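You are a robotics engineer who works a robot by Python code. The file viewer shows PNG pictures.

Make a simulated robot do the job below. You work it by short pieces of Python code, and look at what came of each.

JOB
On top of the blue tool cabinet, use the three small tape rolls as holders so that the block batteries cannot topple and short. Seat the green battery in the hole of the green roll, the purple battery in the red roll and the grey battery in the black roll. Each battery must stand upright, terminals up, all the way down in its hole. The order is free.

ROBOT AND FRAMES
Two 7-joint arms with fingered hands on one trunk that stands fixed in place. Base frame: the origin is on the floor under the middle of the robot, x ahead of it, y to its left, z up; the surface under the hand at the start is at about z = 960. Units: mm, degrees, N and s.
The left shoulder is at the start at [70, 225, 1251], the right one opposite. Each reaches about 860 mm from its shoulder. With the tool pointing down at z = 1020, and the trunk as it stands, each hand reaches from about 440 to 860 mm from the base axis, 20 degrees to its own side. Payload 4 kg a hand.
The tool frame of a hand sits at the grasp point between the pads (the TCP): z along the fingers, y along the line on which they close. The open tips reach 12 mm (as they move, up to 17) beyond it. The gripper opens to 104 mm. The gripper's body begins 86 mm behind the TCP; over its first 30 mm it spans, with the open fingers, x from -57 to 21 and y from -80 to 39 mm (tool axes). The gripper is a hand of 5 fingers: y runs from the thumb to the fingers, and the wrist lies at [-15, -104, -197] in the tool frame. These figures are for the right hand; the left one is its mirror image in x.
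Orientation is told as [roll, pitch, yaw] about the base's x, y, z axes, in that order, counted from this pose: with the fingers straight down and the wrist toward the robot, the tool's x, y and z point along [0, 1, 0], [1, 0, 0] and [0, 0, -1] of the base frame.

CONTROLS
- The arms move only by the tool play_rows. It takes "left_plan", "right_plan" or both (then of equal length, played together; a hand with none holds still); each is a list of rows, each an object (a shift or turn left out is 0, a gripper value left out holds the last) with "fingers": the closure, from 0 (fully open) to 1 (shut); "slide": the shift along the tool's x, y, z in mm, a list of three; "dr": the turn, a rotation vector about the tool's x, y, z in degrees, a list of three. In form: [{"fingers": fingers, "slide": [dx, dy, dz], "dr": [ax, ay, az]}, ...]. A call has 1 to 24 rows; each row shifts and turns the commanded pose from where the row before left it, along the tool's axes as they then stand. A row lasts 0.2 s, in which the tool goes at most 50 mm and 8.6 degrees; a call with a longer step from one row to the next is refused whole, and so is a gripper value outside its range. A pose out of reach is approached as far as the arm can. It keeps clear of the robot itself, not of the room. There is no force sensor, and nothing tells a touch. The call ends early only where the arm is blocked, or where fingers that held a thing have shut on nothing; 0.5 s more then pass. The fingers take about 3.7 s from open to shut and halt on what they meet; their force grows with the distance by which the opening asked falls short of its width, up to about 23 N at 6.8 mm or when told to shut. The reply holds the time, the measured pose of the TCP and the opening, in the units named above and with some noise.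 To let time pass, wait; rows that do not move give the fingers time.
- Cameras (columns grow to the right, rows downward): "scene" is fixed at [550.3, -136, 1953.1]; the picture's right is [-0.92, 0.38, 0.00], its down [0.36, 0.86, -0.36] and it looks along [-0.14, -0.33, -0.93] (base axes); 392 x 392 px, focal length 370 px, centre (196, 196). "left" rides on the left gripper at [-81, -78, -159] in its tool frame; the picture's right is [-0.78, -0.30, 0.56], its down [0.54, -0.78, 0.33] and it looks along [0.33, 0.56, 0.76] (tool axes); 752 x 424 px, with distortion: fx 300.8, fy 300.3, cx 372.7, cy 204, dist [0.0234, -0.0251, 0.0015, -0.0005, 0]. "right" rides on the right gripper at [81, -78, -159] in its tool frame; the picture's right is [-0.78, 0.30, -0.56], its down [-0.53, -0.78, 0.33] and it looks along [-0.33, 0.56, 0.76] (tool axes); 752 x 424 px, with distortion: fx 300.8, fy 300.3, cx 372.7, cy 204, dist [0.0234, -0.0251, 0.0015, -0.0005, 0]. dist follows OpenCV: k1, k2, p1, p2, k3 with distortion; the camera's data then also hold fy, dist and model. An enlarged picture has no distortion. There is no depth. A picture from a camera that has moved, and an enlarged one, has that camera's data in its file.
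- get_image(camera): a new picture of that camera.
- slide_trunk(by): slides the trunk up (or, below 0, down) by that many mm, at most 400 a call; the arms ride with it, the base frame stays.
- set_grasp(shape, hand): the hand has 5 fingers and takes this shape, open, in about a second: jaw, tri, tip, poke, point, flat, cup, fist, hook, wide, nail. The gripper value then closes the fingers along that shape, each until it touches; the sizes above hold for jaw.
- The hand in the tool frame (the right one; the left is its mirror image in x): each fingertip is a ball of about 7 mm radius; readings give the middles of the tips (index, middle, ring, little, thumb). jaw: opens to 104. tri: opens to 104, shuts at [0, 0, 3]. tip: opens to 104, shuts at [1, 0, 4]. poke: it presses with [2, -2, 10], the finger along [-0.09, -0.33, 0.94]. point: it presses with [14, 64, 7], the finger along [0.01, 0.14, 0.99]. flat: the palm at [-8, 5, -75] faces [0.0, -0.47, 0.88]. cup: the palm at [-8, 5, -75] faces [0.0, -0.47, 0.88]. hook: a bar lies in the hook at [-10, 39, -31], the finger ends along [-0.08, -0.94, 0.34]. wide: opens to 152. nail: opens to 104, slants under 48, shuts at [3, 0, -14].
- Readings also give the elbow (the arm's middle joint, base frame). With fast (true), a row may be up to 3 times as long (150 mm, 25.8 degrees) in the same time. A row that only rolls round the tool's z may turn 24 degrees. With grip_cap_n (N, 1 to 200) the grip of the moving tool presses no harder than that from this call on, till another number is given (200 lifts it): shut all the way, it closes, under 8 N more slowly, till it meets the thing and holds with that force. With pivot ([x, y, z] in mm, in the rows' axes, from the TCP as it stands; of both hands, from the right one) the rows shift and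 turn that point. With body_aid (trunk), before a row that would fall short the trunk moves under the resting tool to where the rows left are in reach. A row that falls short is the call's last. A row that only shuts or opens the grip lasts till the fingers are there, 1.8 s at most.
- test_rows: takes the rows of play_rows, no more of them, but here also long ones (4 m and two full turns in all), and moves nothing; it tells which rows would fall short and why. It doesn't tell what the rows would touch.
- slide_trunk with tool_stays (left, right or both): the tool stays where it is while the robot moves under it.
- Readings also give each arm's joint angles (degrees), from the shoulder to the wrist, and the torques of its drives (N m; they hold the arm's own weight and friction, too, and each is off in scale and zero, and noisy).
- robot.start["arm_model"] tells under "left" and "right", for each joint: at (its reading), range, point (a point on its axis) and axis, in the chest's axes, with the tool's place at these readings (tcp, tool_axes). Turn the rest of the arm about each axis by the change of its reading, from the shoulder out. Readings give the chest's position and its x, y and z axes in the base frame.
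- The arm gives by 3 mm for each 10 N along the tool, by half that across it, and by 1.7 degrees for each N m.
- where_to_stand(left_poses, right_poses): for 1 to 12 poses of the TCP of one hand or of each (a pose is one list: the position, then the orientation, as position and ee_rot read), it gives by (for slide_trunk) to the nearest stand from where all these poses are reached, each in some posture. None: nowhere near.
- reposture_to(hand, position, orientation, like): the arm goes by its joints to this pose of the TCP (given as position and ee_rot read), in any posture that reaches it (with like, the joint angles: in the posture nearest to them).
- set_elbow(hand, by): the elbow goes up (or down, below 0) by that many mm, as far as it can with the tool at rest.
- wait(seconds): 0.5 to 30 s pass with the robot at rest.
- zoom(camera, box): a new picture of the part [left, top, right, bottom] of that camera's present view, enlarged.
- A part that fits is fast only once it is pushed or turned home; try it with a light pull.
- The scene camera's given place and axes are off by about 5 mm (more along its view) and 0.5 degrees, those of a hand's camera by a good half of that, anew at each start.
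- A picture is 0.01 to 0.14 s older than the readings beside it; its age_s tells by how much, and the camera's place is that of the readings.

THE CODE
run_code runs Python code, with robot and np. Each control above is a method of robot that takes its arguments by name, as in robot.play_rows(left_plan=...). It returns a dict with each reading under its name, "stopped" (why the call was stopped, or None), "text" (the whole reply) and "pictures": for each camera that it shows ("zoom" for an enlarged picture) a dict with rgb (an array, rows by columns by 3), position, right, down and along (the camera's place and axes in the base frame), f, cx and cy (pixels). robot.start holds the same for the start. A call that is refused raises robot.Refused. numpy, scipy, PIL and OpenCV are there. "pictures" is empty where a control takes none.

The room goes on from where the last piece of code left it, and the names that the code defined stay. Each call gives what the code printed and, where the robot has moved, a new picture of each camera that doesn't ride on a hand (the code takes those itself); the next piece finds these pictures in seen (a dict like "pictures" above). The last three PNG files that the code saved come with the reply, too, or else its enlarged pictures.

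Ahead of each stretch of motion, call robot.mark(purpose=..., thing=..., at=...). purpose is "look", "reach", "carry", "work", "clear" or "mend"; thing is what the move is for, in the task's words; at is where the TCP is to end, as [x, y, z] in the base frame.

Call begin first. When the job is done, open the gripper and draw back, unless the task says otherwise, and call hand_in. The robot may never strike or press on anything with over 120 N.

Request:
begin()

```text
The code runs in /workdir/runs/start0.
clock: 0.0
left_position: [436.0, -72.3, 1276.4]
left_ee_rot: [0.0, 0.0, 0.1]
left_opening: 103.5
left_shape: jaw
left_fingertips: [[-5.9, 58.3, 2.6], [11.8, 59.5, 3.7], [27.5, 59.9, 0.3], [43.5, 57.1, -18.5], [0.1, -59.1, 1.5]]
left_joint angles: [136.2, 8.2, -95.9, 99.6, -81.8, 84.1, -89.4]
left_joint torques: [11.95, 4.28, 5.53, -4.34, -0.61, -0.06, 0.15]
left_elbow: [299.6, 251.3, 1485.3]
right_position: [373.9, -495.8, 1266.8]
right_ee_rot: [0.0, 0.0, 0.0]
right_opening: 103.8
right_shape: jaw
right_fingertips: [[6.0, 58.0, 2.5], [-11.8, 59.1, 4.1], [-27.8, 59.1, 0.4], [-42.8, 57.2, -19.5], [0.2, -59.6, 1.8]]
right_joint angles: [50.0, 115.1, -24.9, 108.1, 110.8, -73.3, 6.7]
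right_joint torques: [2.09, 8.03, 5.38, -2.04, -0.16, 0.64, -0.02]
right_elbow: [-19.2, -527.8, 1351.0]
trunk travel left (down, up): [-746.0, 194.0]
chest position: [0.9, 0.8, 1250.2]
chest axes: [[1.0, 0.0, -0.0001], [0.0, 1.0, 0.0002], [0.0001, -0.0002, 1.0]]
at 0 s; pictures: scene
```

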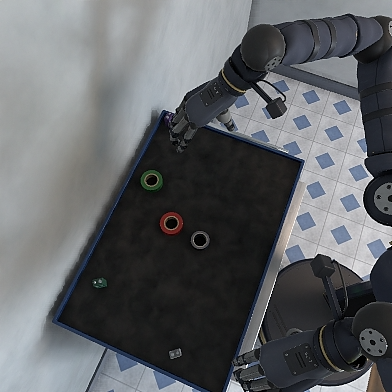

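```python
from PIL import Image
import json
print({k:v for k,v in robot.start.items() if k not in('pictures','text')})
for k,p in robot.start['pictures'].items(): print(k,{a:b for a,b in p.items() if a!='rgb'})
def save(p,name,s=1):
    im=Image.fromarray(p['rgb'] if isinstance(p,dict) else p)
    if s!=1: im=im.resize((int(im.width*s),int(im.height*s)),Image.LANCZOS)
    im.save(name)
z=robot.zoom(camera='scene',box=[40,90,320,392])['pictures']['zoom'];print({a:b for a,b in z.items() if a!='rgb'},z['rgb'].shape);save(z,'a.png',2)
L0=robot.get_image(camera='left')['pictures']['left'];save(L0,'l.png')
R0=robot.get_image(camera='right')['pictures']['right'];save(R0,'r.png')
print({a:b for a,b in L0.items() if a!='rgb'})
```

```text
{'stopped': None, 'clock': 0.0, 'left_position': [436.0, -72.3, 1276.4], 'left_ee_rot': [0.0, 0.0, 0.1], 'left_opening': 103.5, 'left_shape': 'jaw', 'left_fingertips': [[-5.9, 58.3, 2.6], [11.8, 59.5, 3.7], [27.5, 59.9, 0.3], [43.5, 57.1, -18.5], [0.1, -59.1, 1.5]], 'left_joint angles': [136.2, 8.2, -95.9, 99.6, -81.8, 84.1, -89.4], 'left_joint torques': [11.95, 4.28, 5.53, -4.34, -0.61, -0.06, 0.15], 'left_elbow': [299.6, 251.3, 1485.3], 'right_position': [373.9, -495.8, 1266.8], 'right_ee_rot': [0.0, 0.0, 0.0], 'right_opening': 103.8, 'right_shape': 'jaw', 'right_fingertips': [[6.0, 58.0, 2.5], [-11.8, 59.1, 4.1], [-27.8, 59.1, 0.4], [-42.8, 57.2, -19.5], [0.2, -59.6, 1.8]], 'right_joint angles': [50.0, 115.1, -24.9, 108.1, 110.8, -73.3, 6.7], 'right_joint torques': [2.09, 8.03, 5.38, -2.04, -0.16, 0.64, -0.02], 'right_elbow': [-19.2, -527.8, 1351.0], 'trunk travel left (down, up)': [-746.0, 194.0], 'chest position': [0.9, 0.8, 1250.2], 'chest axes': [[1.0, 0.0, -0.0001], [0.0, 1.0, 0.0002], [0.0001, -0.0002, 1.0]], 'arm_model': {'left': {'at':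 [136.19, 8.16, -95.86, 99.56, -81.76, 84.06, -89.4], 'range': [[-66.0, 170.0], [-23.0, 147.0], [-147.0, 147.0], [2.0, 144.0], [-164.0, 164.0], [-115.0, 115.0], [-172.0, 172.0]], 'point': [[69.8, 155.3, 0.0], [69.8, 225.3, 0.0], [137.7, 239.3, 70.8], [299.4, 252.5, 236.4], [318.9, 153.3, 241.9], [330.6, -56.3, 223.4], [363.7, -56.4, 179.5]], 'axis': [[0.0, -1.0, 0.0002], [-0.7217, 0.0002, 0.6922], [-0.6852, -0.1421, -0.7144], [0.7079, 0.1009, -0.699], [-0.0552, 0.9946, 0.0876], [0.7983, -0.0087, 0.6022], [-0.6022, 0.0003, 0.7983]], 'slides': [False, False, False, False, False, False, False], 'tcp': [435.1, -71.5, 26.3], 'tool_axes': [[-0.0012, 1.0, -0.0013], [1.0, 0.0012, 0.0005], [0.0005, -0.0013, -1.0]]}, 'right': {'at': [49.99, 115.08, -24.89, 108.06, 110.84, -73.3, 6.66], 'range': [[-66.0, 170.0], [-23.0, 147.0], [-147.0, 147.0], [2.0, 144.0], [-164.0, 164.0], [-115.0, 115.0], [-172.0, 172.0]], 'point': [[69.8, -154.7, 0.1], [69.8, -224.7, 0.1], [37.7, -314.4, 27.1], [-19.8, -527.2, 99.1], [72.0, -534.5, 141.1], [268.6, -511.0, 213.5], [301.7, -511.0, 169.5]], 'axis': [[0.0, -1.0, 0.0002], [-0.6428, -0.0002, -0.766], [-0.3247, -0.9057, 0.2727], [-0.3588, 0.3847, 0.8505], [0.9327, 0.1112, 0.3432], [0.0926, -0.9932, 0.0701], [0.6019, -0.0002, -0.7986]], 'slides': [False, False, False, False, False, False, False], 'tcp': [373.0, -496.1, 16.2], 'tool_axes': [[0.0, 1.0, -0.0002], [1.0, 0.0, 0.0001], [0.0001, -0.0002, -1.0]]}}}
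scene {'position': array([ 550.3, -136. , 1953.1]), 'right': array([-0.9235,  0.3835,  0.    ]), 'down': array([ 0.3585,  0.8634, -0.3551]), 'along': array([-0.1362, -0.328 , -0.9348]), 'f': 370.2, 'cx': 196.0, 'cy': 196.0, 'age_s': 0.041}
right {'position': array([ 295. , -414.2, 1426.2]), 'right': array([ 0.2969, -0.7762,  0.5563]), 'down': array([-0.7769, -0.535 , -0.332 ]), 'along': array([ 0.5552, -0.3337, -0.7619]), 'f': 300.8, 'cx': 372.7, 'cy': 204.0, 'fy': 300.3, 'dist': array([ 0.0234, -0.0251,  0.0015, -0.0005,  0.    ]), 'model': 'radial', 'age_s': 0.038}
left {'position': array([ 356.9, -153.1, 1435.9]), 'right': array([-0.2939, -0.7769, -0.5568]), 'down': array([-0.778 ,  0.5329, -0.3329]), 'along': array([ 0.5552,  0.3354, -0.761 ]), 'f': 300.8, 'cx': 372.7, 'cy': 204.0, 'fy': 300.3, 'dist': array([ 0.0234, -0.0251,  0.0015, -0.0005,  0.    ]), 'model': 'radial', 'age_s': 0.043}
{'position': array([ 550.3, -136. , 1953.1]), 'right': array([-0.9235,  0.3835,  0.    ]), 'down': array([ 0.3585,  0.8634, -0.3551]), 'along': array([-0.1362, -0.328 , -0.9348]), 'f': 480.5, 'cx': 216.8, 'cy': 137.6, 'age_s': 0.041} (392, 392, 3)
{'position': array([ 356.9, -153.1, 1435.9]), 'right': array([-0.2939, -0.7769, -0.5568]), 'down': array([-0.778 ,  0.5329, -0.3329]), 'along': array([ 0.5552,  0.3354, -0.761 ]), 'f': 300.8, 'cx': 372.7, 'cy': 204.0, 'fy': 300.3, 'dist': array([ 0.0234, -0.0251,  0.0015, -0.0005,  0.    ]), 'model': 'radial', 'age_s': 0.043}
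at 0 s; pictures: a.png, l.png, r.png
```

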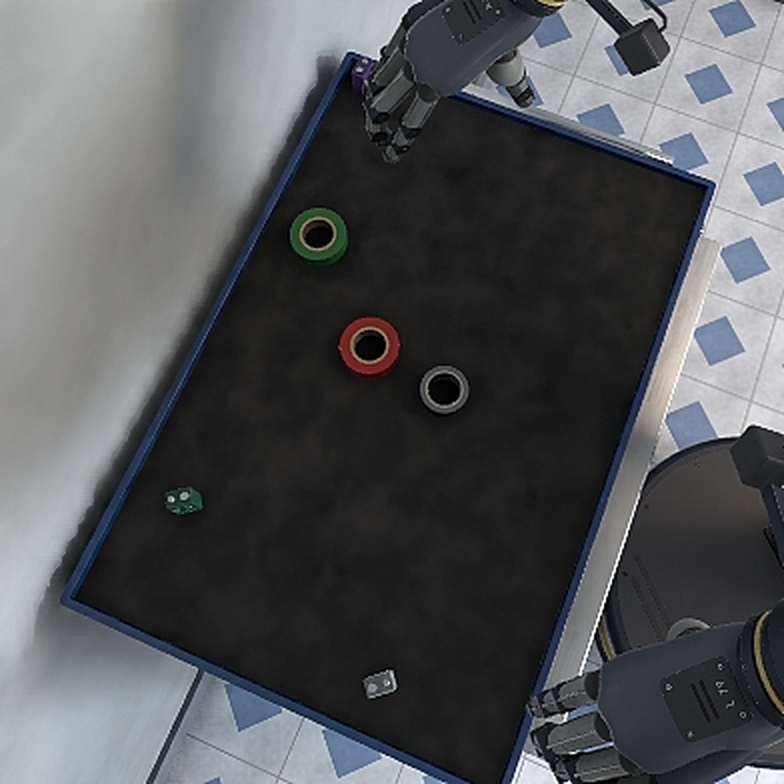

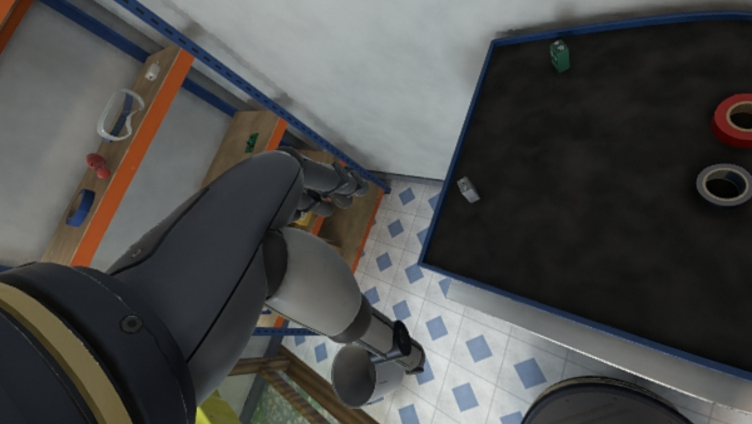

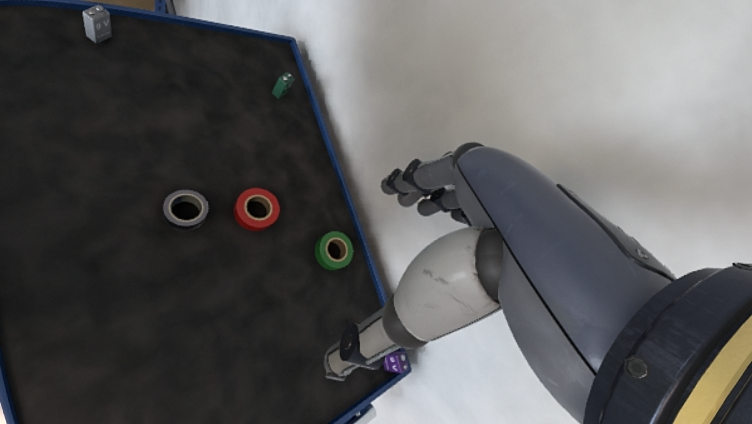

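```python
import cv2
def ray(p,u,v):
    if 'dist' in p and p.get('dist') is not None:
        K=np.array([[p['f'],0,p['cx']],[0,p.get('fy',p['f']),p['cy']],[0,0,1.]])
        x,y=cv2.undistortPoints(np.array([[[u,v]]],float),K,np.array(p['dist'],float))[0,0]
    else:
        x=(u-p['cx'])/p['f'];y=(v-p['cy'])/p.get('fy',p['f'])
    d=np.array(p['right'])*x+np.array(p['down'])*y+np.array(p['along'])
    return np.array(p['position'],float),d/np.linalg.norm(d)
def atz(p,u,v,z):
    o,d=ray(p,u,v);return o+d*(z-o[2])/d[2]
def proj(p,P):
    P=np.atleast_2d(np.array(P,float))-p['position']
    Q=np.stack([P@p['right'],P@p['down'],P@p['along']],1)
    if 'dist' in p and p.get('dist') is not None:
        K=np.array([[p['f'],0,p['cx']],[0,p.get('fy',p['f']),p['cy']],[0,0,1.]])
        return cv2.projectPoints(Q,np.zeros(3),np.zeros(3),K,np.array(p['dist'],float))[0][:,0]
    return np.stack([p['cx']+p['f']*Q[:,0]/Q[:,2],p['cy']+p.get('fy',p['f'])*Q[:,1]/Q[:,2]],1)
def tri(*obs):
    A=np.zeros((3,3));b=np.zeros(3);rs=[ray(*o) for o in obs]
    for o,d in rs:
        M=np.eye(3)-np.outer(d,d);A+=M;b+=M@o
    X=np.linalg.solve(A,b)
    return X,[round(float(np.linalg.norm(np.cross(X-o,d))),1) for o,d in rs]
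def zm(cam,u,v,h):
    return robot.zoom(camera=cam,box=[u-h,v-h,u+h,v+h])['pictures']['zoom']
def mont(ps,name,s=1,cols=3):
    ims=[(p['rgb'] if isinstance(p,dict) else p) for p in ps]
    h=max(i.shape[0] for i in ims);w=max(i.shape[1] for i in ims)
    rows=(len(ims)+cols-1)//cols
    M=np.zeros((rows*h,min(cols,len(ims))*w,3),np.uint8)
    for k,i in enumerate(ims): M[k//cols*h:k//cols*h+i.shape[0],k%cols*w:k%cols*w+i.shape[1]]=i
    save(M,name,s)
S={}
for n,(u,v) in dict(gb=(99,283),yb=(175,353),pb=(169,119),gr=(151,181),rr=(171,223),kr=(200,240)).items():
    S[n]=zm('scene',u,v,20)
    print(n,S[n]['f'],S[n]['cx'],S[n]['cy'])
mont(list(S.values()),'a.png')
Rz={}
for n,(u,v) in dict(gb=(284,84),yb=(97,30),pb=(396,362),gr=(334,251),rr=(257,209),kr=(185,209)).items():
    Rz[n]=zm('right',u,v,30)
    print(n,Rz[n]['f'],Rz[n]['cx'],Rz[n]['cy'],Rz[n]['rgb'].shape)
mont(list(Rz.values()),'b.png')
Lz={}
for n,(u,v) in dict(gb=(560,56),yb=(468,189),rr=(722,120),kr=(722,185)).items():
    Lz[n]=zm('left',u,v,30)
mont(list(Lz.values()),'c.png',cols=2)
```

```text
gb 3627.7 1146.6 -656.6
yb 3627.7 401.8 -1342.6
pb 3627.7 460.6 950.6
gr 3627.7 637.0 343.0
rr 3627.7 441.0 -68.6
kr 3627.7 156.8 -235.2
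gb 2110.7 995.8 1051.4 (421, 752, 3)
yb 1915.1 2156.6 1341.2 (421, 752, 3)
pb 2132.9 211.2 -904.2 (421, 752, 3)
gr 2110.7 646.7 -119.3 (421, 752, 3)
rr 2106.3 1182.5 175.6 (421, 752, 3)
kr 2115.1 1688.2 176.4 (421, 752, 3)
at 0 s; pictures: a.png, c.png
```

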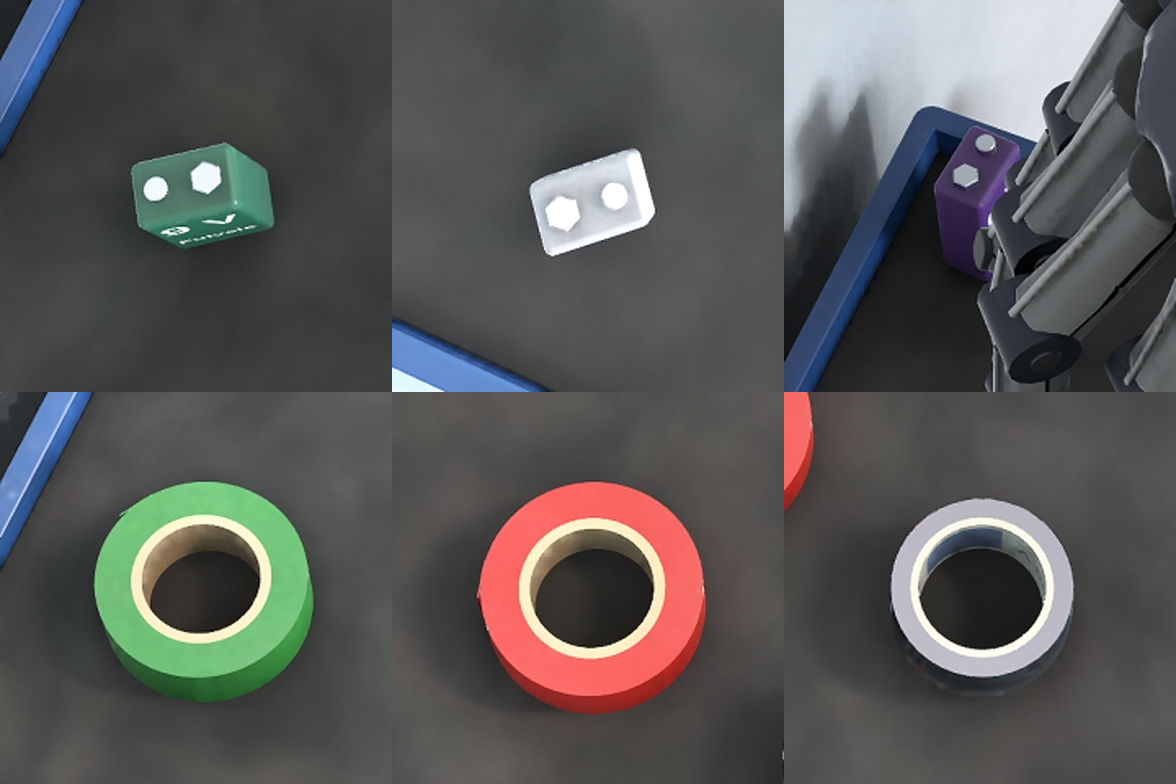

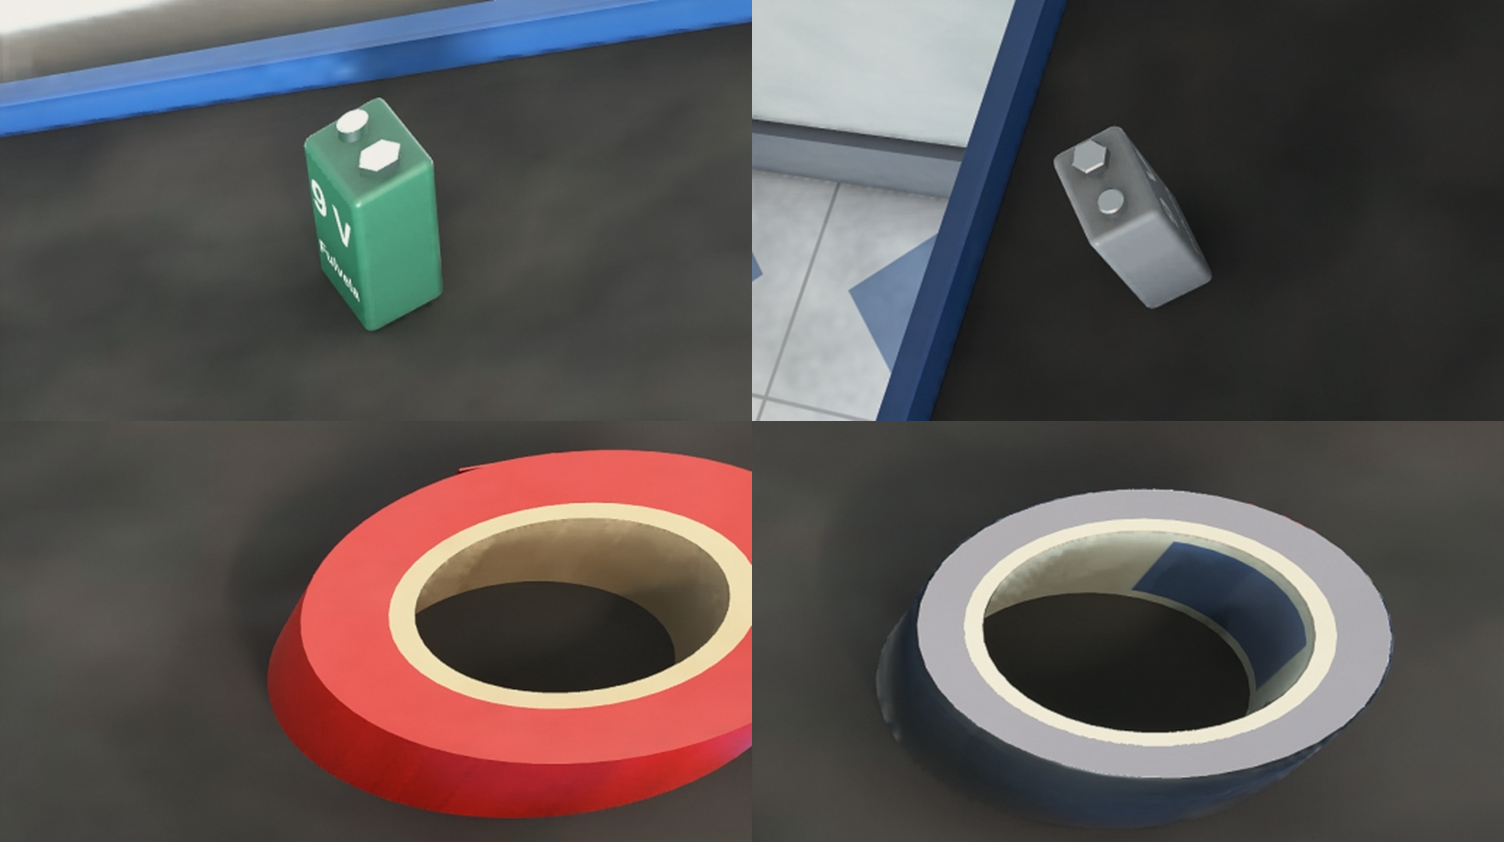

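View /workdir/runs/start0/b.png

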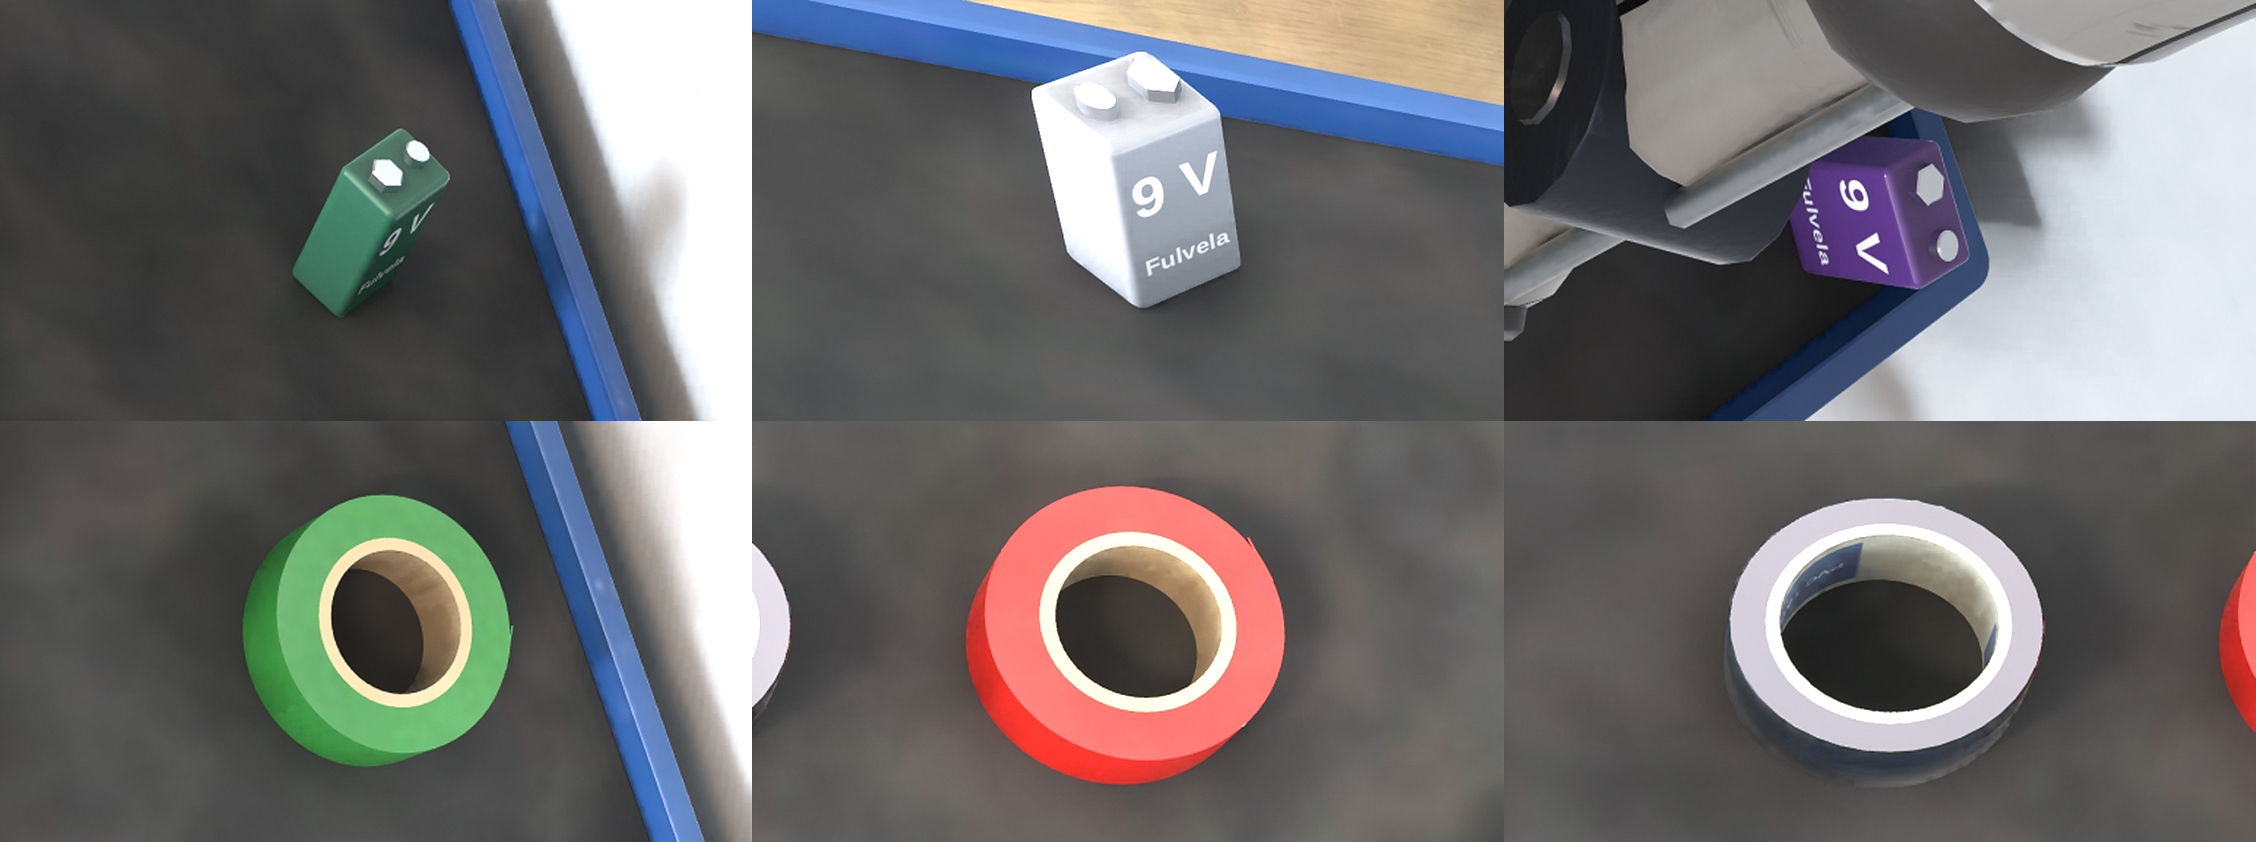

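```python
from scipy.optimize import least_squares
from scipy import ndimage as ndi
from scipy.spatial.transform import Rotation as Rot
obs={
'g_r':[(S['gb'],156,188),(Rz['gb'],418.5,151),(Lz['gb'],352,121)],
'g_h':[(S['gb'],206,177),(Rz['gb'],387,173.5),(Lz['gb'],379.5,154.5)],
'y_r':[(S['yb'],222.5,196),(Rz['yb'],343.5,96.5),(Lz['yb'],358,200.5)],
'y_h':[(S['yb'],170.5,213.5),(Rz['yb'],401.5,73),(Lz['yb'],337,155.5)],
'p_r':[(S['pb'],202,143),(Rz['pb'],443,246)],
'p_h':[(S['pb'],181.5,174.5),(Rz['pb'],427,184)],
}
for k,o in obs.items(): 
    X,e=tri(*o);print(k,X.round(1),e)
def coreedge(p,seed):
    im=p['rgb'].astype(float)
    m=(im[...,0]>190)&(im[...,1]>185)&(im[...,2]>130)&(im[...,1]>im[...,2]+3)
    lab,n=ndi.label(m)
    best=None
    for i in range(1,n+1):
        a=lab==i
        if a.sum()<300: continue
        f=ndi.binary_fill_holes(a)
        if f[seed[1],seed[0]]: best=f
    if best is None: return None
    c=max(cv2.findContours(best.astype(np.uint8),cv2.RETR_EXTERNAL,cv2.CHAIN_APPROX_NONE)[0],key=len)[:,0].astype(float)
    return c
def circ(p,c,z):
    P=np.array([atz(p,u,v,z) for u,v in c])[:,:2]
    r=least_squares(lambda q:np.linalg.norm(P-q[:2],axis=1)-q[2],[*P.mean(0),18],loss='soft_l1',f_scale=0.2)
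    return r.x,np.std(r.fun)
seeds={'gr':[(S['gr'],(201,187)),(Rz['gr'],(395,200))],'rr':[(S['rr'],(200,195)),(Rz['rr'],(385,200))],'kr':[(S['kr'],(198,195)),(Rz['kr'],(385,200)),(Lz['kr'],(398,210))]}
for k,l in seeds.items():
    obs[k]=[]
    for p,s in l:
        c=coreedge(p,s)
        if c is None: print(k,'none');continue
        q,e=circ(p,c,980);uv=proj(p,[q[0],q[1],980])[0]
        print(k,q.round(1),round(e,2),uv.round(1));obs[k].append((p,*uv))
    print(k,tri(*obs[k]))
```

```text
g_r [ 736.9 -354.8  998.5] [1.5, 2.9, 3.2]
g_h [ 724.  -352.6  998.2] [1.6, 2.5, 3.1]
y_r [ 602.3 -119.3 1000.3] [2.0, 2.2, 3.6]
y_h [ 615.3 -120.6 1000.7] [2.0, 2.4, 3.9]
p_r [ 379.4 -756.9  991.6] [5.1, 5.1]
p_h [ 389.6 -748.2  992.2] [4.9, 4.9]
gr [ 507.3 -571.5   20.3] 0.09 [200.7 185.8]
gr [ 499.5 -578.2   20.5] 0.07 [396.6 200.2]
gr (array([ 506.79279241, -582.12563298,  962.30116206]), [2.4, 2.4])
rr [ 501.  -430.5   20.3] 0.08 [199.5 195.1]
rr [ 493.7 -435.7   20.6] 0.06 [388.  199.7]
rr (array([ 500.45133907, -435.95629891,  963.95828244]), [0.6, 0.6])
kr [ 446.6 -356.6   19.5] 0.09 [197.5 194.2]
kr none
kr [ 440.2 -358.2   19.6] 0.05 [391.3 209.2]
kr (array([ 443.7411463 , -361.41397517,  968.04804323]), [2.5, 2.5])
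at 0 s; pictures: none, as the robot has not moved
```

```python
S['c1']=zm('scene',56,320,20);S['c3']=zm('scene',300,162,20);S['w']=zm('scene',100,366,25);S['w2']=zm('scene',265,45,45)
S['hand']=zm('scene',200,115,45);S['handl']=zm('scene',275,355,37)
mont([S[k] for k in('c1','c3','w','w2','hand','handl')],'a.png')
Lz['c1']=zm('left',493,44,30);Lz['w']=zm('left',415,180,30);Lz['c4']=zm('left',425,262,30);Rz['c1']=zm('right',292,40,30)
mont([Lz['c1'],Lz['w'],Lz['c4'],Rz['c1']],'b.png',cols=2)
```

```text
at 0 s; pictures: a.png, b.png
```

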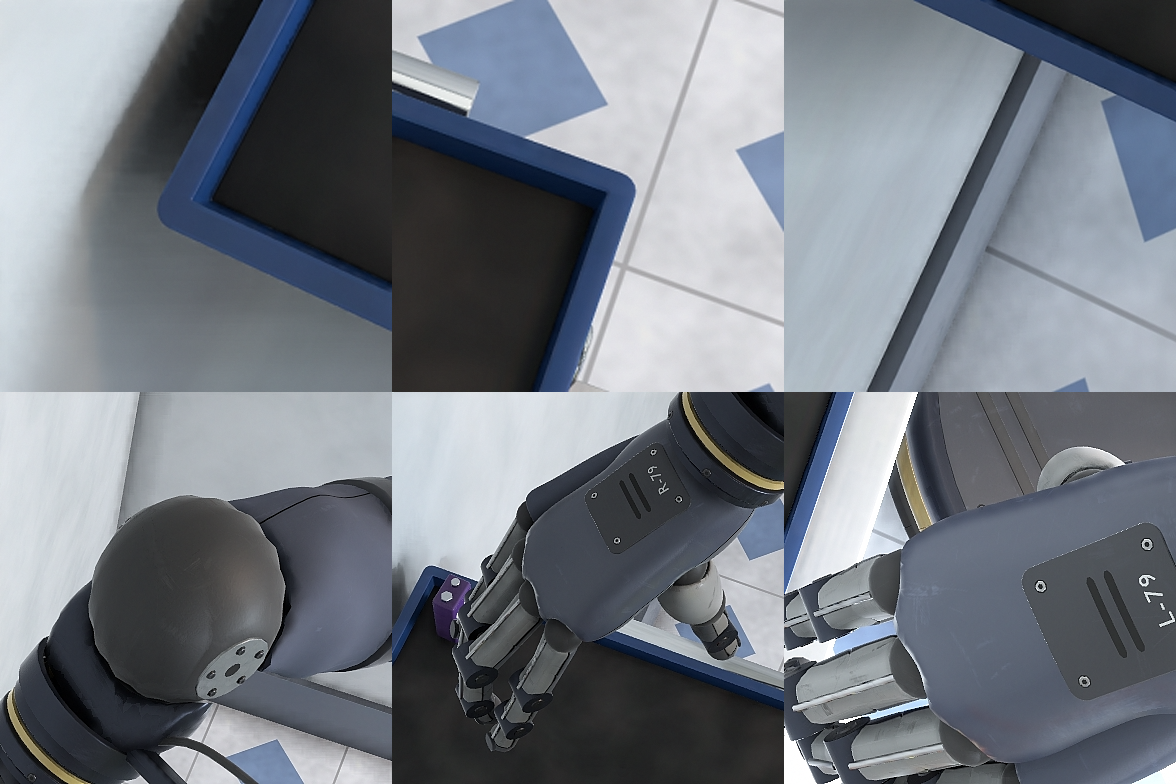

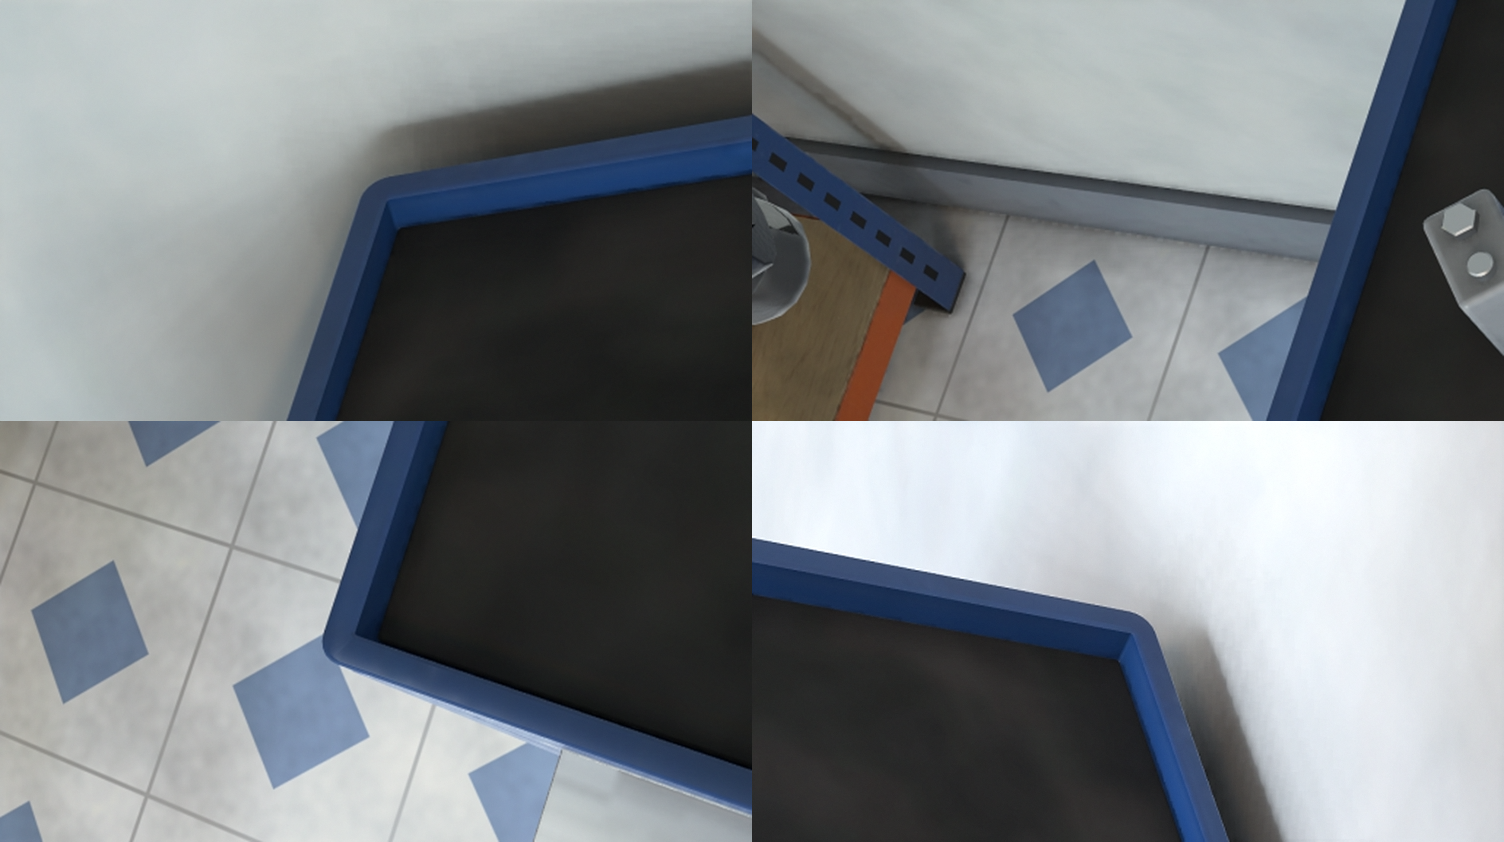

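```python
for d,n in((S,'scene'),(Rz,'right'),(Lz,'left')):
    for p in d.values(): p['cam']=n
obs['c1_top']=[(S['c1'],193,201),(Lz['c1'],391,199),(Rz['c1'],1130-752,632-421)]
obs['c1_bot']=[(S['c1'],213,199),(Lz['c1'],398,228),(Rz['c1'],1119-752,659-421)]
obs['c2_top']=[(S['pb'],935-784,124)]
obs['fl']=[(S['w'],988-784,249),(Lz['w'],1209-752,245)]
print(atz(S['w'],988-784,249,0),atz(Lz['w'],1209-752,245,0),atz(Lz['w'],1007-752,215,0))
print(tri(*obs['c1_top']),tri(*obs['c1_bot']))
OFF={c:np.zeros(6) for c in('scene','left','right')}
def adj(p,off=None):
    o=(OFF if off is None else off)[p['cam']]
    Rc=np.stack([p['right'],p['down'],p['along']],1)
    R2=Rc@Rot.from_rotvec(np.radians(o[3:])).as_matrix()
    q=dict(p);q['position']=p['position']+Rc@o[:3];q['right'],q['down'],q['along']=R2.T
    return q
```

```text
[1031.22338669 -160.95057953    0.        ] [1300.55770922  124.58304054    0.        ] [1442.89968517  268.18230192    0.        ]
(array([ 864.65538515, -309.70303666,  960.14019686]), [1.5, 3.7, 3.1]) (array([ 863.32921005, -309.65866172,  950.46185388]), [1.2, 3.2, 3.4])
at 0 s; pictures: none, as the robot has not moved
```

```python
del obs['fl']
def coreedge2(p,seed,thr):
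    im=p['rgb'].astype(float);m=im[...,1]>thr
    lab,n=ndi.label(m);best=None
    for i in range(1,n+1):
        a=lab==i
        if a.sum()<300: continue
        f=ndi.binary_fill_holes(a)
        if f[seed[1],seed[0]]: best=f
    return max(cv2.findContours(best.astype(np.uint8),cv2.RETR_EXTERNAL,cv2.CHAIN_APPROX_NONE)[0],key=len)[:,0].astype(float)
p=Rz['kr'];q,e=circ(p,coreedge2(p,(385,200),228),970);print(q,e);obs['kr'].append((p,*proj(p,[q[0],q[1],970])[0]))
SIG={'scene':np.array([4,4,7,.4,.4,.4]),'left':np.array([2.5,2.5,4,.25,.25,.25]),'right':np.array([2.5,2.5,4,.25,.25,.25])}
def BA(obs,extra=None,verbose=True):
    ks=list(obs);X0=[tri(*obs[k])[0] if len(obs[k])>1 else atz(*obs[k][0],960) for k in ks]
    cams=['scene','left','right']
    def unpack(x): return {c:x[6*i:6*i+6] for i,c in enumerate(cams)},{k:x[18+3*i:21+3*i] for i,k in enumerate(ks)}
    def f(x):
        off,X=unpack(x);r=[off[c]/SIG[c] for c in cams]
        for k in ks:
            for p,u,v in obs[k]:
                o,d=ray(adj(p,off),u,v);r.append(np.cross(X[k]-o,d)/0.4)
        t=[X[k][2] for k in('g_r','g_h','y_r','y_h','p_r','p_h')]
        r.append((np.array(t)-np.mean(t))/0.3);r.append([(X['c1_top'][2]-X['c2_top'][2])/0.3])
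        if extra: r.append(extra(off,X))
        return np.concatenate(r)
    s=least_squares(f,np.concatenate([np.zeros(18),*X0]))
    off,X=unpack(s.x);sd=np.sqrt(np.diag(np.linalg.inv(s.jac.T@s.jac)));so,sX=unpack(sd)
    if verbose:
        print('cost',s.cost)
        for c in cams: print(c,off[c].round(2),so[c].round(2))
        for k in ks: print(k,X[k].round(1),sX[k].round(1))
    return off,X
OFF,X=BA(obs)
e=X['c1_top']-X['c2_top'];print(np.degrees(np.arctan2(e[1],e[0])),np.linalg.norm(e))
e/=np.linalg.norm(e);nw=np.array([e[1],-e[0],0]);ew=e
for k in X: print(k,round((X[k]-X['c2_top'])@nw,1),round((X[k]-X['c2_top'])@ew,1))
for b in 'gyp':
    d=X[b+'_r']-X[b+'_h'];print(b,((X[b+'_r']+X[b+'_h'])/2).round(1),np.linalg.norm(d),np.degrees(np.arctan2(d[1],d[0])))
for p,u,v in[(S['w'],204,249),(Lz['w'],457,245),(Lz['w'],255,215)]: print('base',(atz(adj(p),u,v,0)-X['c2_top'])@nw)
for h in(60,80,100):
  print(h,[round((atz(adj(p),u,v,h)-X['c2_top'])@nw,1) for p,u,v in[(S['w'],1023-784,53),(S['w'],1040-784,60),(Lz['w'],1330-752,210),(Lz['w'],1330-752,222)]])
print(atz(adj(S['w2']),139,1,0),atz(adj(S['w2']),121,130,0))
```

```text
[ 444.74575267 -357.64500068   20.45308566] 0.058306919695396676
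cost 6.350000094163293
scene [ 1.28 -1.36 -0.09  0.26  0.18 -0.02] [3.16 3.08 5.38 0.18 0.2  0.17]
left [-1.34 -1.18 -3.    0.2   0.03  0.04] [2.04 1.89 2.64 0.17 0.18 0.16]
right [-1.43  0.62  4.13  0.14 -0.09 -0.09] [2.04 2.1  2.62 0.16 0.14 0.14]
g_r [ 729.9 -355.4 1006.5] [4.7 2.4 5.5]
g_h [ 717.1 -353.2 1006.4] [4.6 2.4 5.5]
y_r [ 598.  -122.9 1006.4] [3.6 2.6 5.5]
y_h [ 610.9 -124.1 1006.5] [3.7 2.6 5.5]
p_r [ 377.1 -747.3 1006.5] [2.7 5.4 5.5]
p_h [ 387.1 -739.1 1006.5] [2.7 5.3 5.5]
gr [ 500.6 -576.9  978. ] [3.1 3.8 5.8]
rr [ 494.4 -435.2  978. ] [2.9 2.6 5.8]
kr [ 440.4 -359.7  983.6] [2.6 2.2 5.6]
c1_top [ 855.9 -310.8  968.7] [6.  2.5 6.1]
c1_bot [ 854.5 -310.8  959.2] [6.  2.5 6.2]
c2_top [ 382.8 -784.4  968.7] [2.9 5.9 6.1]
45.02745510812177 669.4469231722521
g_r -57.7 548.9
g_h -68.3 541.3
y_r -315.3 620.1
y_h -305.3 628.4
p_r -30.2 22.3
p_h -28.9 35.1
gr -63.2 230.1
rr -167.8 326.0
kr -259.4 341.2
c1_top 0.0 669.4
c1_bot -1.0 668.5
c2_top 0.0 0.0
g [ 723.5 -354.3 1006.4] 13.009071977307526 -9.60194342217559
y [ 604.5 -123.5 1006.5] 13.017834442387663 174.701682743617
p [ 382.1 -743.2 1006.5] 12.877472930737882 -140.80854789228744
base 15.306497430912101
base 14.240195485349737
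base 14.023272655378616
60 [np.float64(34.7), np.float64(23.5), np.float64(36.0), np.float64(26.5)]
80 [np.float64(30.8), np.float64(19.6), np.float64(28.8), np.float64(19.4)]
100 [np.float64(26.8), np.float64(15.8), np.float64(21.5), np.float64(12.3)]
[ -685.78821267 -2053.49236028     0.        ] [ -541.1709562  -1818.15134468     0.        ]
at 0 s; pictures: none, as the robot has not moved
```

```python
R00=np.array([[0,1,0],[1,0,0],[0,0,-1.]]).T
def Rof(rpy): return Rot.from_euler('xyz',rpy,degrees=True).as_matrix()@R00
def rpyof(R): return Rot.from_matrix(R@R00.T).as_euler('xyz',degrees=True)
r=robot.get_image(camera='right');print(r.keys());print(r['text'])
ps=[robot.get_image(camera='right') for i in range(6)]
print(np.array([q['pictures']['right']['position'] for q in ps]),np.array([q['pictures']['right']['along'] for q in ps]))
def rows_from(P,R,poses,fing=None):
    rows=[]
    for i,(Q,RQ) in enumerate(poses):
        row={'slide':[float(a) for a in R.T@(np.array(Q)-P)],'dr':[float(a) for a in Rot.from_matrix(R.T@RQ).as_rotvec(degrees=True)]}
        if fing is not None and fing[i] is not None: row['fingers']=float(fing[i])
        rows.append(row);P=np.array(Q,float);R=RQ
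    return rows
st=robot.start
seq=[([723,-354,1050],-9.6),([723,-354,997],-9.6),([723,-354,1050],-9.6),([500,-577,1050],-35),([500,-577,997],-35),([500,-577,1050],-35),([382,-743,1050],-51),([382,-743,997],-51),([382,-743,1060],-51),([494,-435,1060],-35),([494,-435,997],-35)]
print(robot.test_rows(right_plan=rows_from(np.array(st['right_position']),Rof(st['right_ee_rot']),[(p,Rof([0,0,y])) for p,y in seq]))['text'])
seq=[([604,-123,1050],-5.3),([604,-123,997],-5.3),([604,-123,1050],-5.3),([440,-360,1050],-45),([440,-360,997],-45)]
print(robot.test_rows(left_plan=rows_from(np.array(st['left_position']),Rof(st['left_ee_rot']),[(p,Rof([0,0,y])) for p,y in seq]))['text'])
```

```text
dict_keys(['stopped', 'text', 'taken', 'pictures'])
taken
[[ 295.  -414.2 1426.2]
 [ 295.  -414.2 1426.2]
 [ 295.  -414.2 1426.2]
 [ 295.  -414.2 1426.2]
 [ 295.  -414.2 1426.2]
 [ 295.  -414.2 1426.2]] [[ 0.5552 -0.3337 -0.7619]
 [ 0.5552 -0.3337 -0.7619]
 [ 0.5552 -0.3337 -0.7619]
 [ 0.5552 -0.3337 -0.7619]
 [ 0.5552 -0.3337 -0.7619]
 [ 0.5552 -0.3337 -0.7619]]
every row is in reach
right fingertips at the last pose, as now bent (base frame): [[544.0, -464.0, 994.0], [535.0, -478.0, 993.0], [526.0, -492.0, 997.0], [515.0, -504.0, 1016.0], [445.0, -402.0, 995.0]]
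left hand would fall short: row 4, 5 (row 4: the arm would meet the robot's body; short by 83.0 mm and 12.0 degrees; no clear posture reaches the last pose from here; it does with the tool turned by [-30.0, 0.0, 0.0] degrees about the base axes; with body_aid the robot looks for a place from which the rows are in reach)
left fingertips at the last pose, as now bent (base frame): [[476.0, -405.0, 995.0], [489.0, -394.0, 994.0], [501.0, -382.0, 998.0], [510.0, -370.0, 1017.0], [398.0, -318.0, 996.0]]
at 0 s; pictures: scene
```

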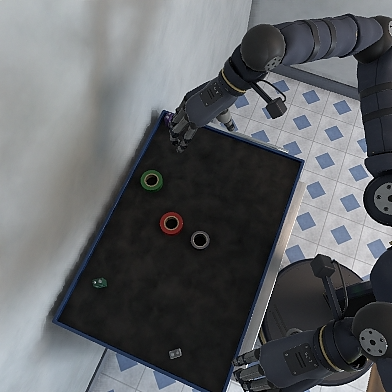

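```python
for y0,y1 in((-5.3,-65),(-5.3,-85),(-95.3,-95.3),(-95.3,-75)):
    seq=[([604,-123,1050],y0),([604,-123,997],y0),([604,-123,1050],y0),([440,-360,1050],y1),([440,-360,997],y1)]
    print(y0,y1,robot.test_rows(left_plan=rows_from(np.array(st['left_position']),Rof(st['left_ee_rot']),[(p,Rof([0,0,y])) for p,y in seq]))['text'])
for y0,y1 in((-5.3,-5.3),(84.7,10)):
    seq=[([494,-435,1060],-35),([604,-123,1050],y0),([604,-123,997],y0),([604,-123,1050],y0),([440,-360,1050],y1),([440,-360,997],y1)]
    print('R',y0,y1,robot.test_rows(right_plan=rows_from(np.array(st['right_position']),Rof(st['right_ee_rot']),[(p,Rof([0,0,y])) for p,y in seq]))['text'])
```

```text
-5.3 -65 left hand would fall short: row 4, 5 (row 4: the arm would meet the robot's body; short by 57.0 mm and 12.0 degrees; no clear posture reaches the last pose from here; it does with the tool turned by [-14.0, -6.0, 0.0] degrees about the base axes; with body_aid the robot looks for a place from which the rows are in reach)
left fingertips at the last pose, as now bent (base frame): [[458.0, -415.0, 995.0], [474.0, -409.0, 994.0], [490.0, -402.0, 998.0], [502.0, -393.0, 1017.0], [414.0, -306.0, 996.0]]
-5.3 -85 left hand would fall short: row 4, 5 (row 4: the arm would meet the robot's body; short by 49.0 mm and 14.0 degrees; no clear posture reaches the last pose from here; it does with the tool turned by [-19.0, -23.0, 0.0] degrees about the base axes; with body_aid the robot looks for a place from which the rows are in reach)
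left fingertips at the last pose, as now bent (base frame): [[438.0, -418.0, 995.0], [455.0, -418.0, 994.0], [472.0, -417.0, 998.0], [487.0, -413.0, 1017.0], [434.0, -301.0, 996.0]]
-95.3 -95.3 left hand would fall short: row 1, 2, 3, 4, 5 (row 1: joint 7 at its end (1 is at the shoulder); short by 95.0 mm and 32.0 degrees; no clear posture reaches the last pose from here; it does with the tool turned by [-23.0, -19.0, 0.0] degrees about the base axes; with body_aid the robot looks for a place from which the rows are in reach)
left fingertips at the last pose, as now bent (base frame): [[428.0, -417.0, 995.0], [445.0, -420.0, 994.0], [462.0, -422.0, 998.0], [477.0, -420.0, 1017.0], [445.0, -301.0, 996.0]]
-95.3 -75 left hand would fall short: row 1, 2, 3, 4, 5 (row 1: joint 7 at its end (1 is at the shoulder); short by 95.0 mm and 32.0 degrees; no clear posture reaches the last pose from here; it does with the tool turned by [-14.0, -4.0, 0.0] degrees about the base axes; with body_aid the robot looks for a place from which the rows are in reach)
left fingertips at the last pose, as now bent (base frame): [[448.0, -417.0, 995.0], [465.0, -414.0, 994.0], [482.0, -410.0, 998.0], [495.0, -404.0, 1017.0], [424.0, -303.0, 996.0]]
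R -5.3 -5.3 every row is in reach
right fingertips at the last pose, as now bent (base frame): [[498.0, -360.0, 994.0], [497.0, -377.0, 993.0], [496.0, -394.0, 997.0], [492.0, -409.0, 1016.0], [381.0, -355.0, 995.0]]
R 84.7 10 every row is in reach
right fingertips at the last pose, as now bent (base frame): [[495.0, -345.0, 994.0], [499.0, -361.0, 993.0], [502.0, -378.0, 997.0], [503.0, -393.0, 1016.0], [381.0, -371.0, 995.0]]
at 0 s; pictures: scene
```

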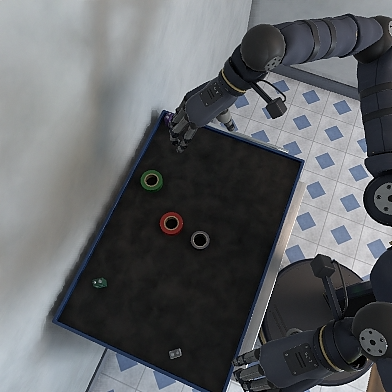

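```python
from scipy.interpolate import CubicSpline
CMD={'P':np.array(st['right_position'],float),'R':Rof(st['right_ee_rot'])}
LOG=[]
def show(r):
    print('t',r['clock'],'stopped',r['stopped'],'pos',r['right_position'],'rot',r['right_ee_rot'],'open',r['right_opening'])
    print(' tips',r['right_fingertips'],'\n joints',r['right_joint angles'],'elbow',r['right_elbow'],'\n tq',r['right_joint torques'],'chest',r['chest position'],'left',r['left_position'])
def ease(n,ramp=2):
    v=np.array([min(1,(i+1)/(ramp+1),(n-i)/(ramp+1)) for i in range(n)]);return np.cumsum(v)/v.sum()
def plan(ctrl,rpy=None,step=44,ramp=2,fing=None,fspan=(0,1),rspan=(0,1)):
    # Bezier curve from the commanded pose by the control points
    pts=np.array([CMD['P']]+[np.array(c,float) for c in ctrl]);t=np.linspace(0,1,400)[:,None,None]
    B=np.repeat(pts[None],400,0)
    while B.shape[1]>1: B=B[:,:-1]*(1-t)+B[:,1:]*t
    B=B[:,0];s=np.r_[0,np.cumsum(np.linalg.norm(np.diff(B,axis=0),axis=1))]
    R0=CMD['R'];R1=R0 if rpy is None else Rof(rpy);rv=Rot.from_matrix(R0.T@R1).as_rotvec()
    for n in range(1,40):
        e=ease(n,ramp);er=np.clip((e-rspan[0])/(rspan[1]-rspan[0]),0,1)
        if np.diff(np.r_[0,e]).max()*s[-1]<=step and np.diff(np.r_[0,er]).max()*np.degrees(np.linalg.norm(rv))<=8.2: break
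    poses=[(np.array([np.interp(a*s[-1],s,B[:,k]) for k in range(3)]),R0@Rot.from_rotvec(rv*b).as_matrix()) for a,b in zip(e,er)]
    f=None
    if fing is not None: f=[fing if (i+1)/n>fspan[0] else None for i in range(n)]
    return poses,rows_from(CMD['P'],R0,poses,f)
def play(pl,**kw):
    poses,rows=pl
    r=robot.play_rows(right_plan=rows,**kw);LOG.append(r)
    if r['stopped']: CMD['P']=np.array(r['right_position'],float);CMD['R']=Rof(r['right_ee_rot']);print(r['text'])
    else: CMD['P'],CMD['R']=poses[-1]
    print(len(rows),'rows; cmd',CMD['P'].round(1),rpyof(CMD['R']).round(1));show(r);return r
def img(cam):
    p=robot.get_image(camera=cam)['pictures'][cam];p['cam']=cam;return p
def zat(cam,P,h):
    p=img(cam);u,v=proj(adj(p),P)[0];H,W=p['rgb'].shape[:2]
    u=int(np.clip(u,h,W-h));v=int(np.clip(v,h,H-h))
    z=zm(cam,u,v,h);z['cam']=cam;return z
robot.mark(purpose='reach',thing='green battery',at=[723.5,-354.3,998])
r=robot.set_grasp(shape='tip',hand='right');show(r)
r=play(plan([[640,-385,1170],[721,-353,1055]],[0,0,-9.6],fing=0.52))
A=img('right');save(A,'a.png',1.5)
G1=zat('right',[723.5,-354.3,990],45);GL=zat('left',[721,-353,1060],55);GS=zat('scene',[700,-353,1080],60)
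mont([G1,GL,GS],'b.png',cols=2)
```

```text
t 0.9 stopped None pos [373.7, -495.8, 1266.9] rot [0.0, 0.0, 0.0] open 102.9
 tips [[1.2, 58.2, 2.6], [-8.7, -3.7, -41.1], [-24.9, -7.7, -49.7], [-37.7, -8.8, -55.4], [0.2, -59.6, 1.8]] 
 joints [50.0, 115.1, -24.9, 108.1, 110.8, -73.3, 6.7] elbow [-19.2, -527.8, 1351.0] 
 tq [2.21, 8.34, 5.37, -1.96, -0.17, 0.58, -0.04] chest [0.8, 0.8, 1250.2] left [435.8, -72.4, 1276.4]
12 rows; cmd [ 721. -353. 1055.] [ 0.   0.  -9.6]
t 3.9 stopped None pos [720.1, -352.5, 1054.7] rot [-0.1, 0.3, -9.6] open 49.0
 tips [[1.3, 31.7, 4.8], [-9.5, -3.9, -46.9], [-25.2, -6.5, -55.9], [-36.2, -8.2, -62.0], [-0.6, -32.4, 2.9]] 
 joints [-62.9, 147.1, 32.9, 65.6, 107.6, -33.8, 37.4] elbow [333.7, -391.0, 1365.8] 
 tq [18.97, 3.38, 3.42, -3.4, -0.52, 0.5, 0.03] chest [1.0, 1.0, 1250.4] left [436.2, -72.4, 1276.3]
at 4 s; pictures: scene, a.png, b.png
```

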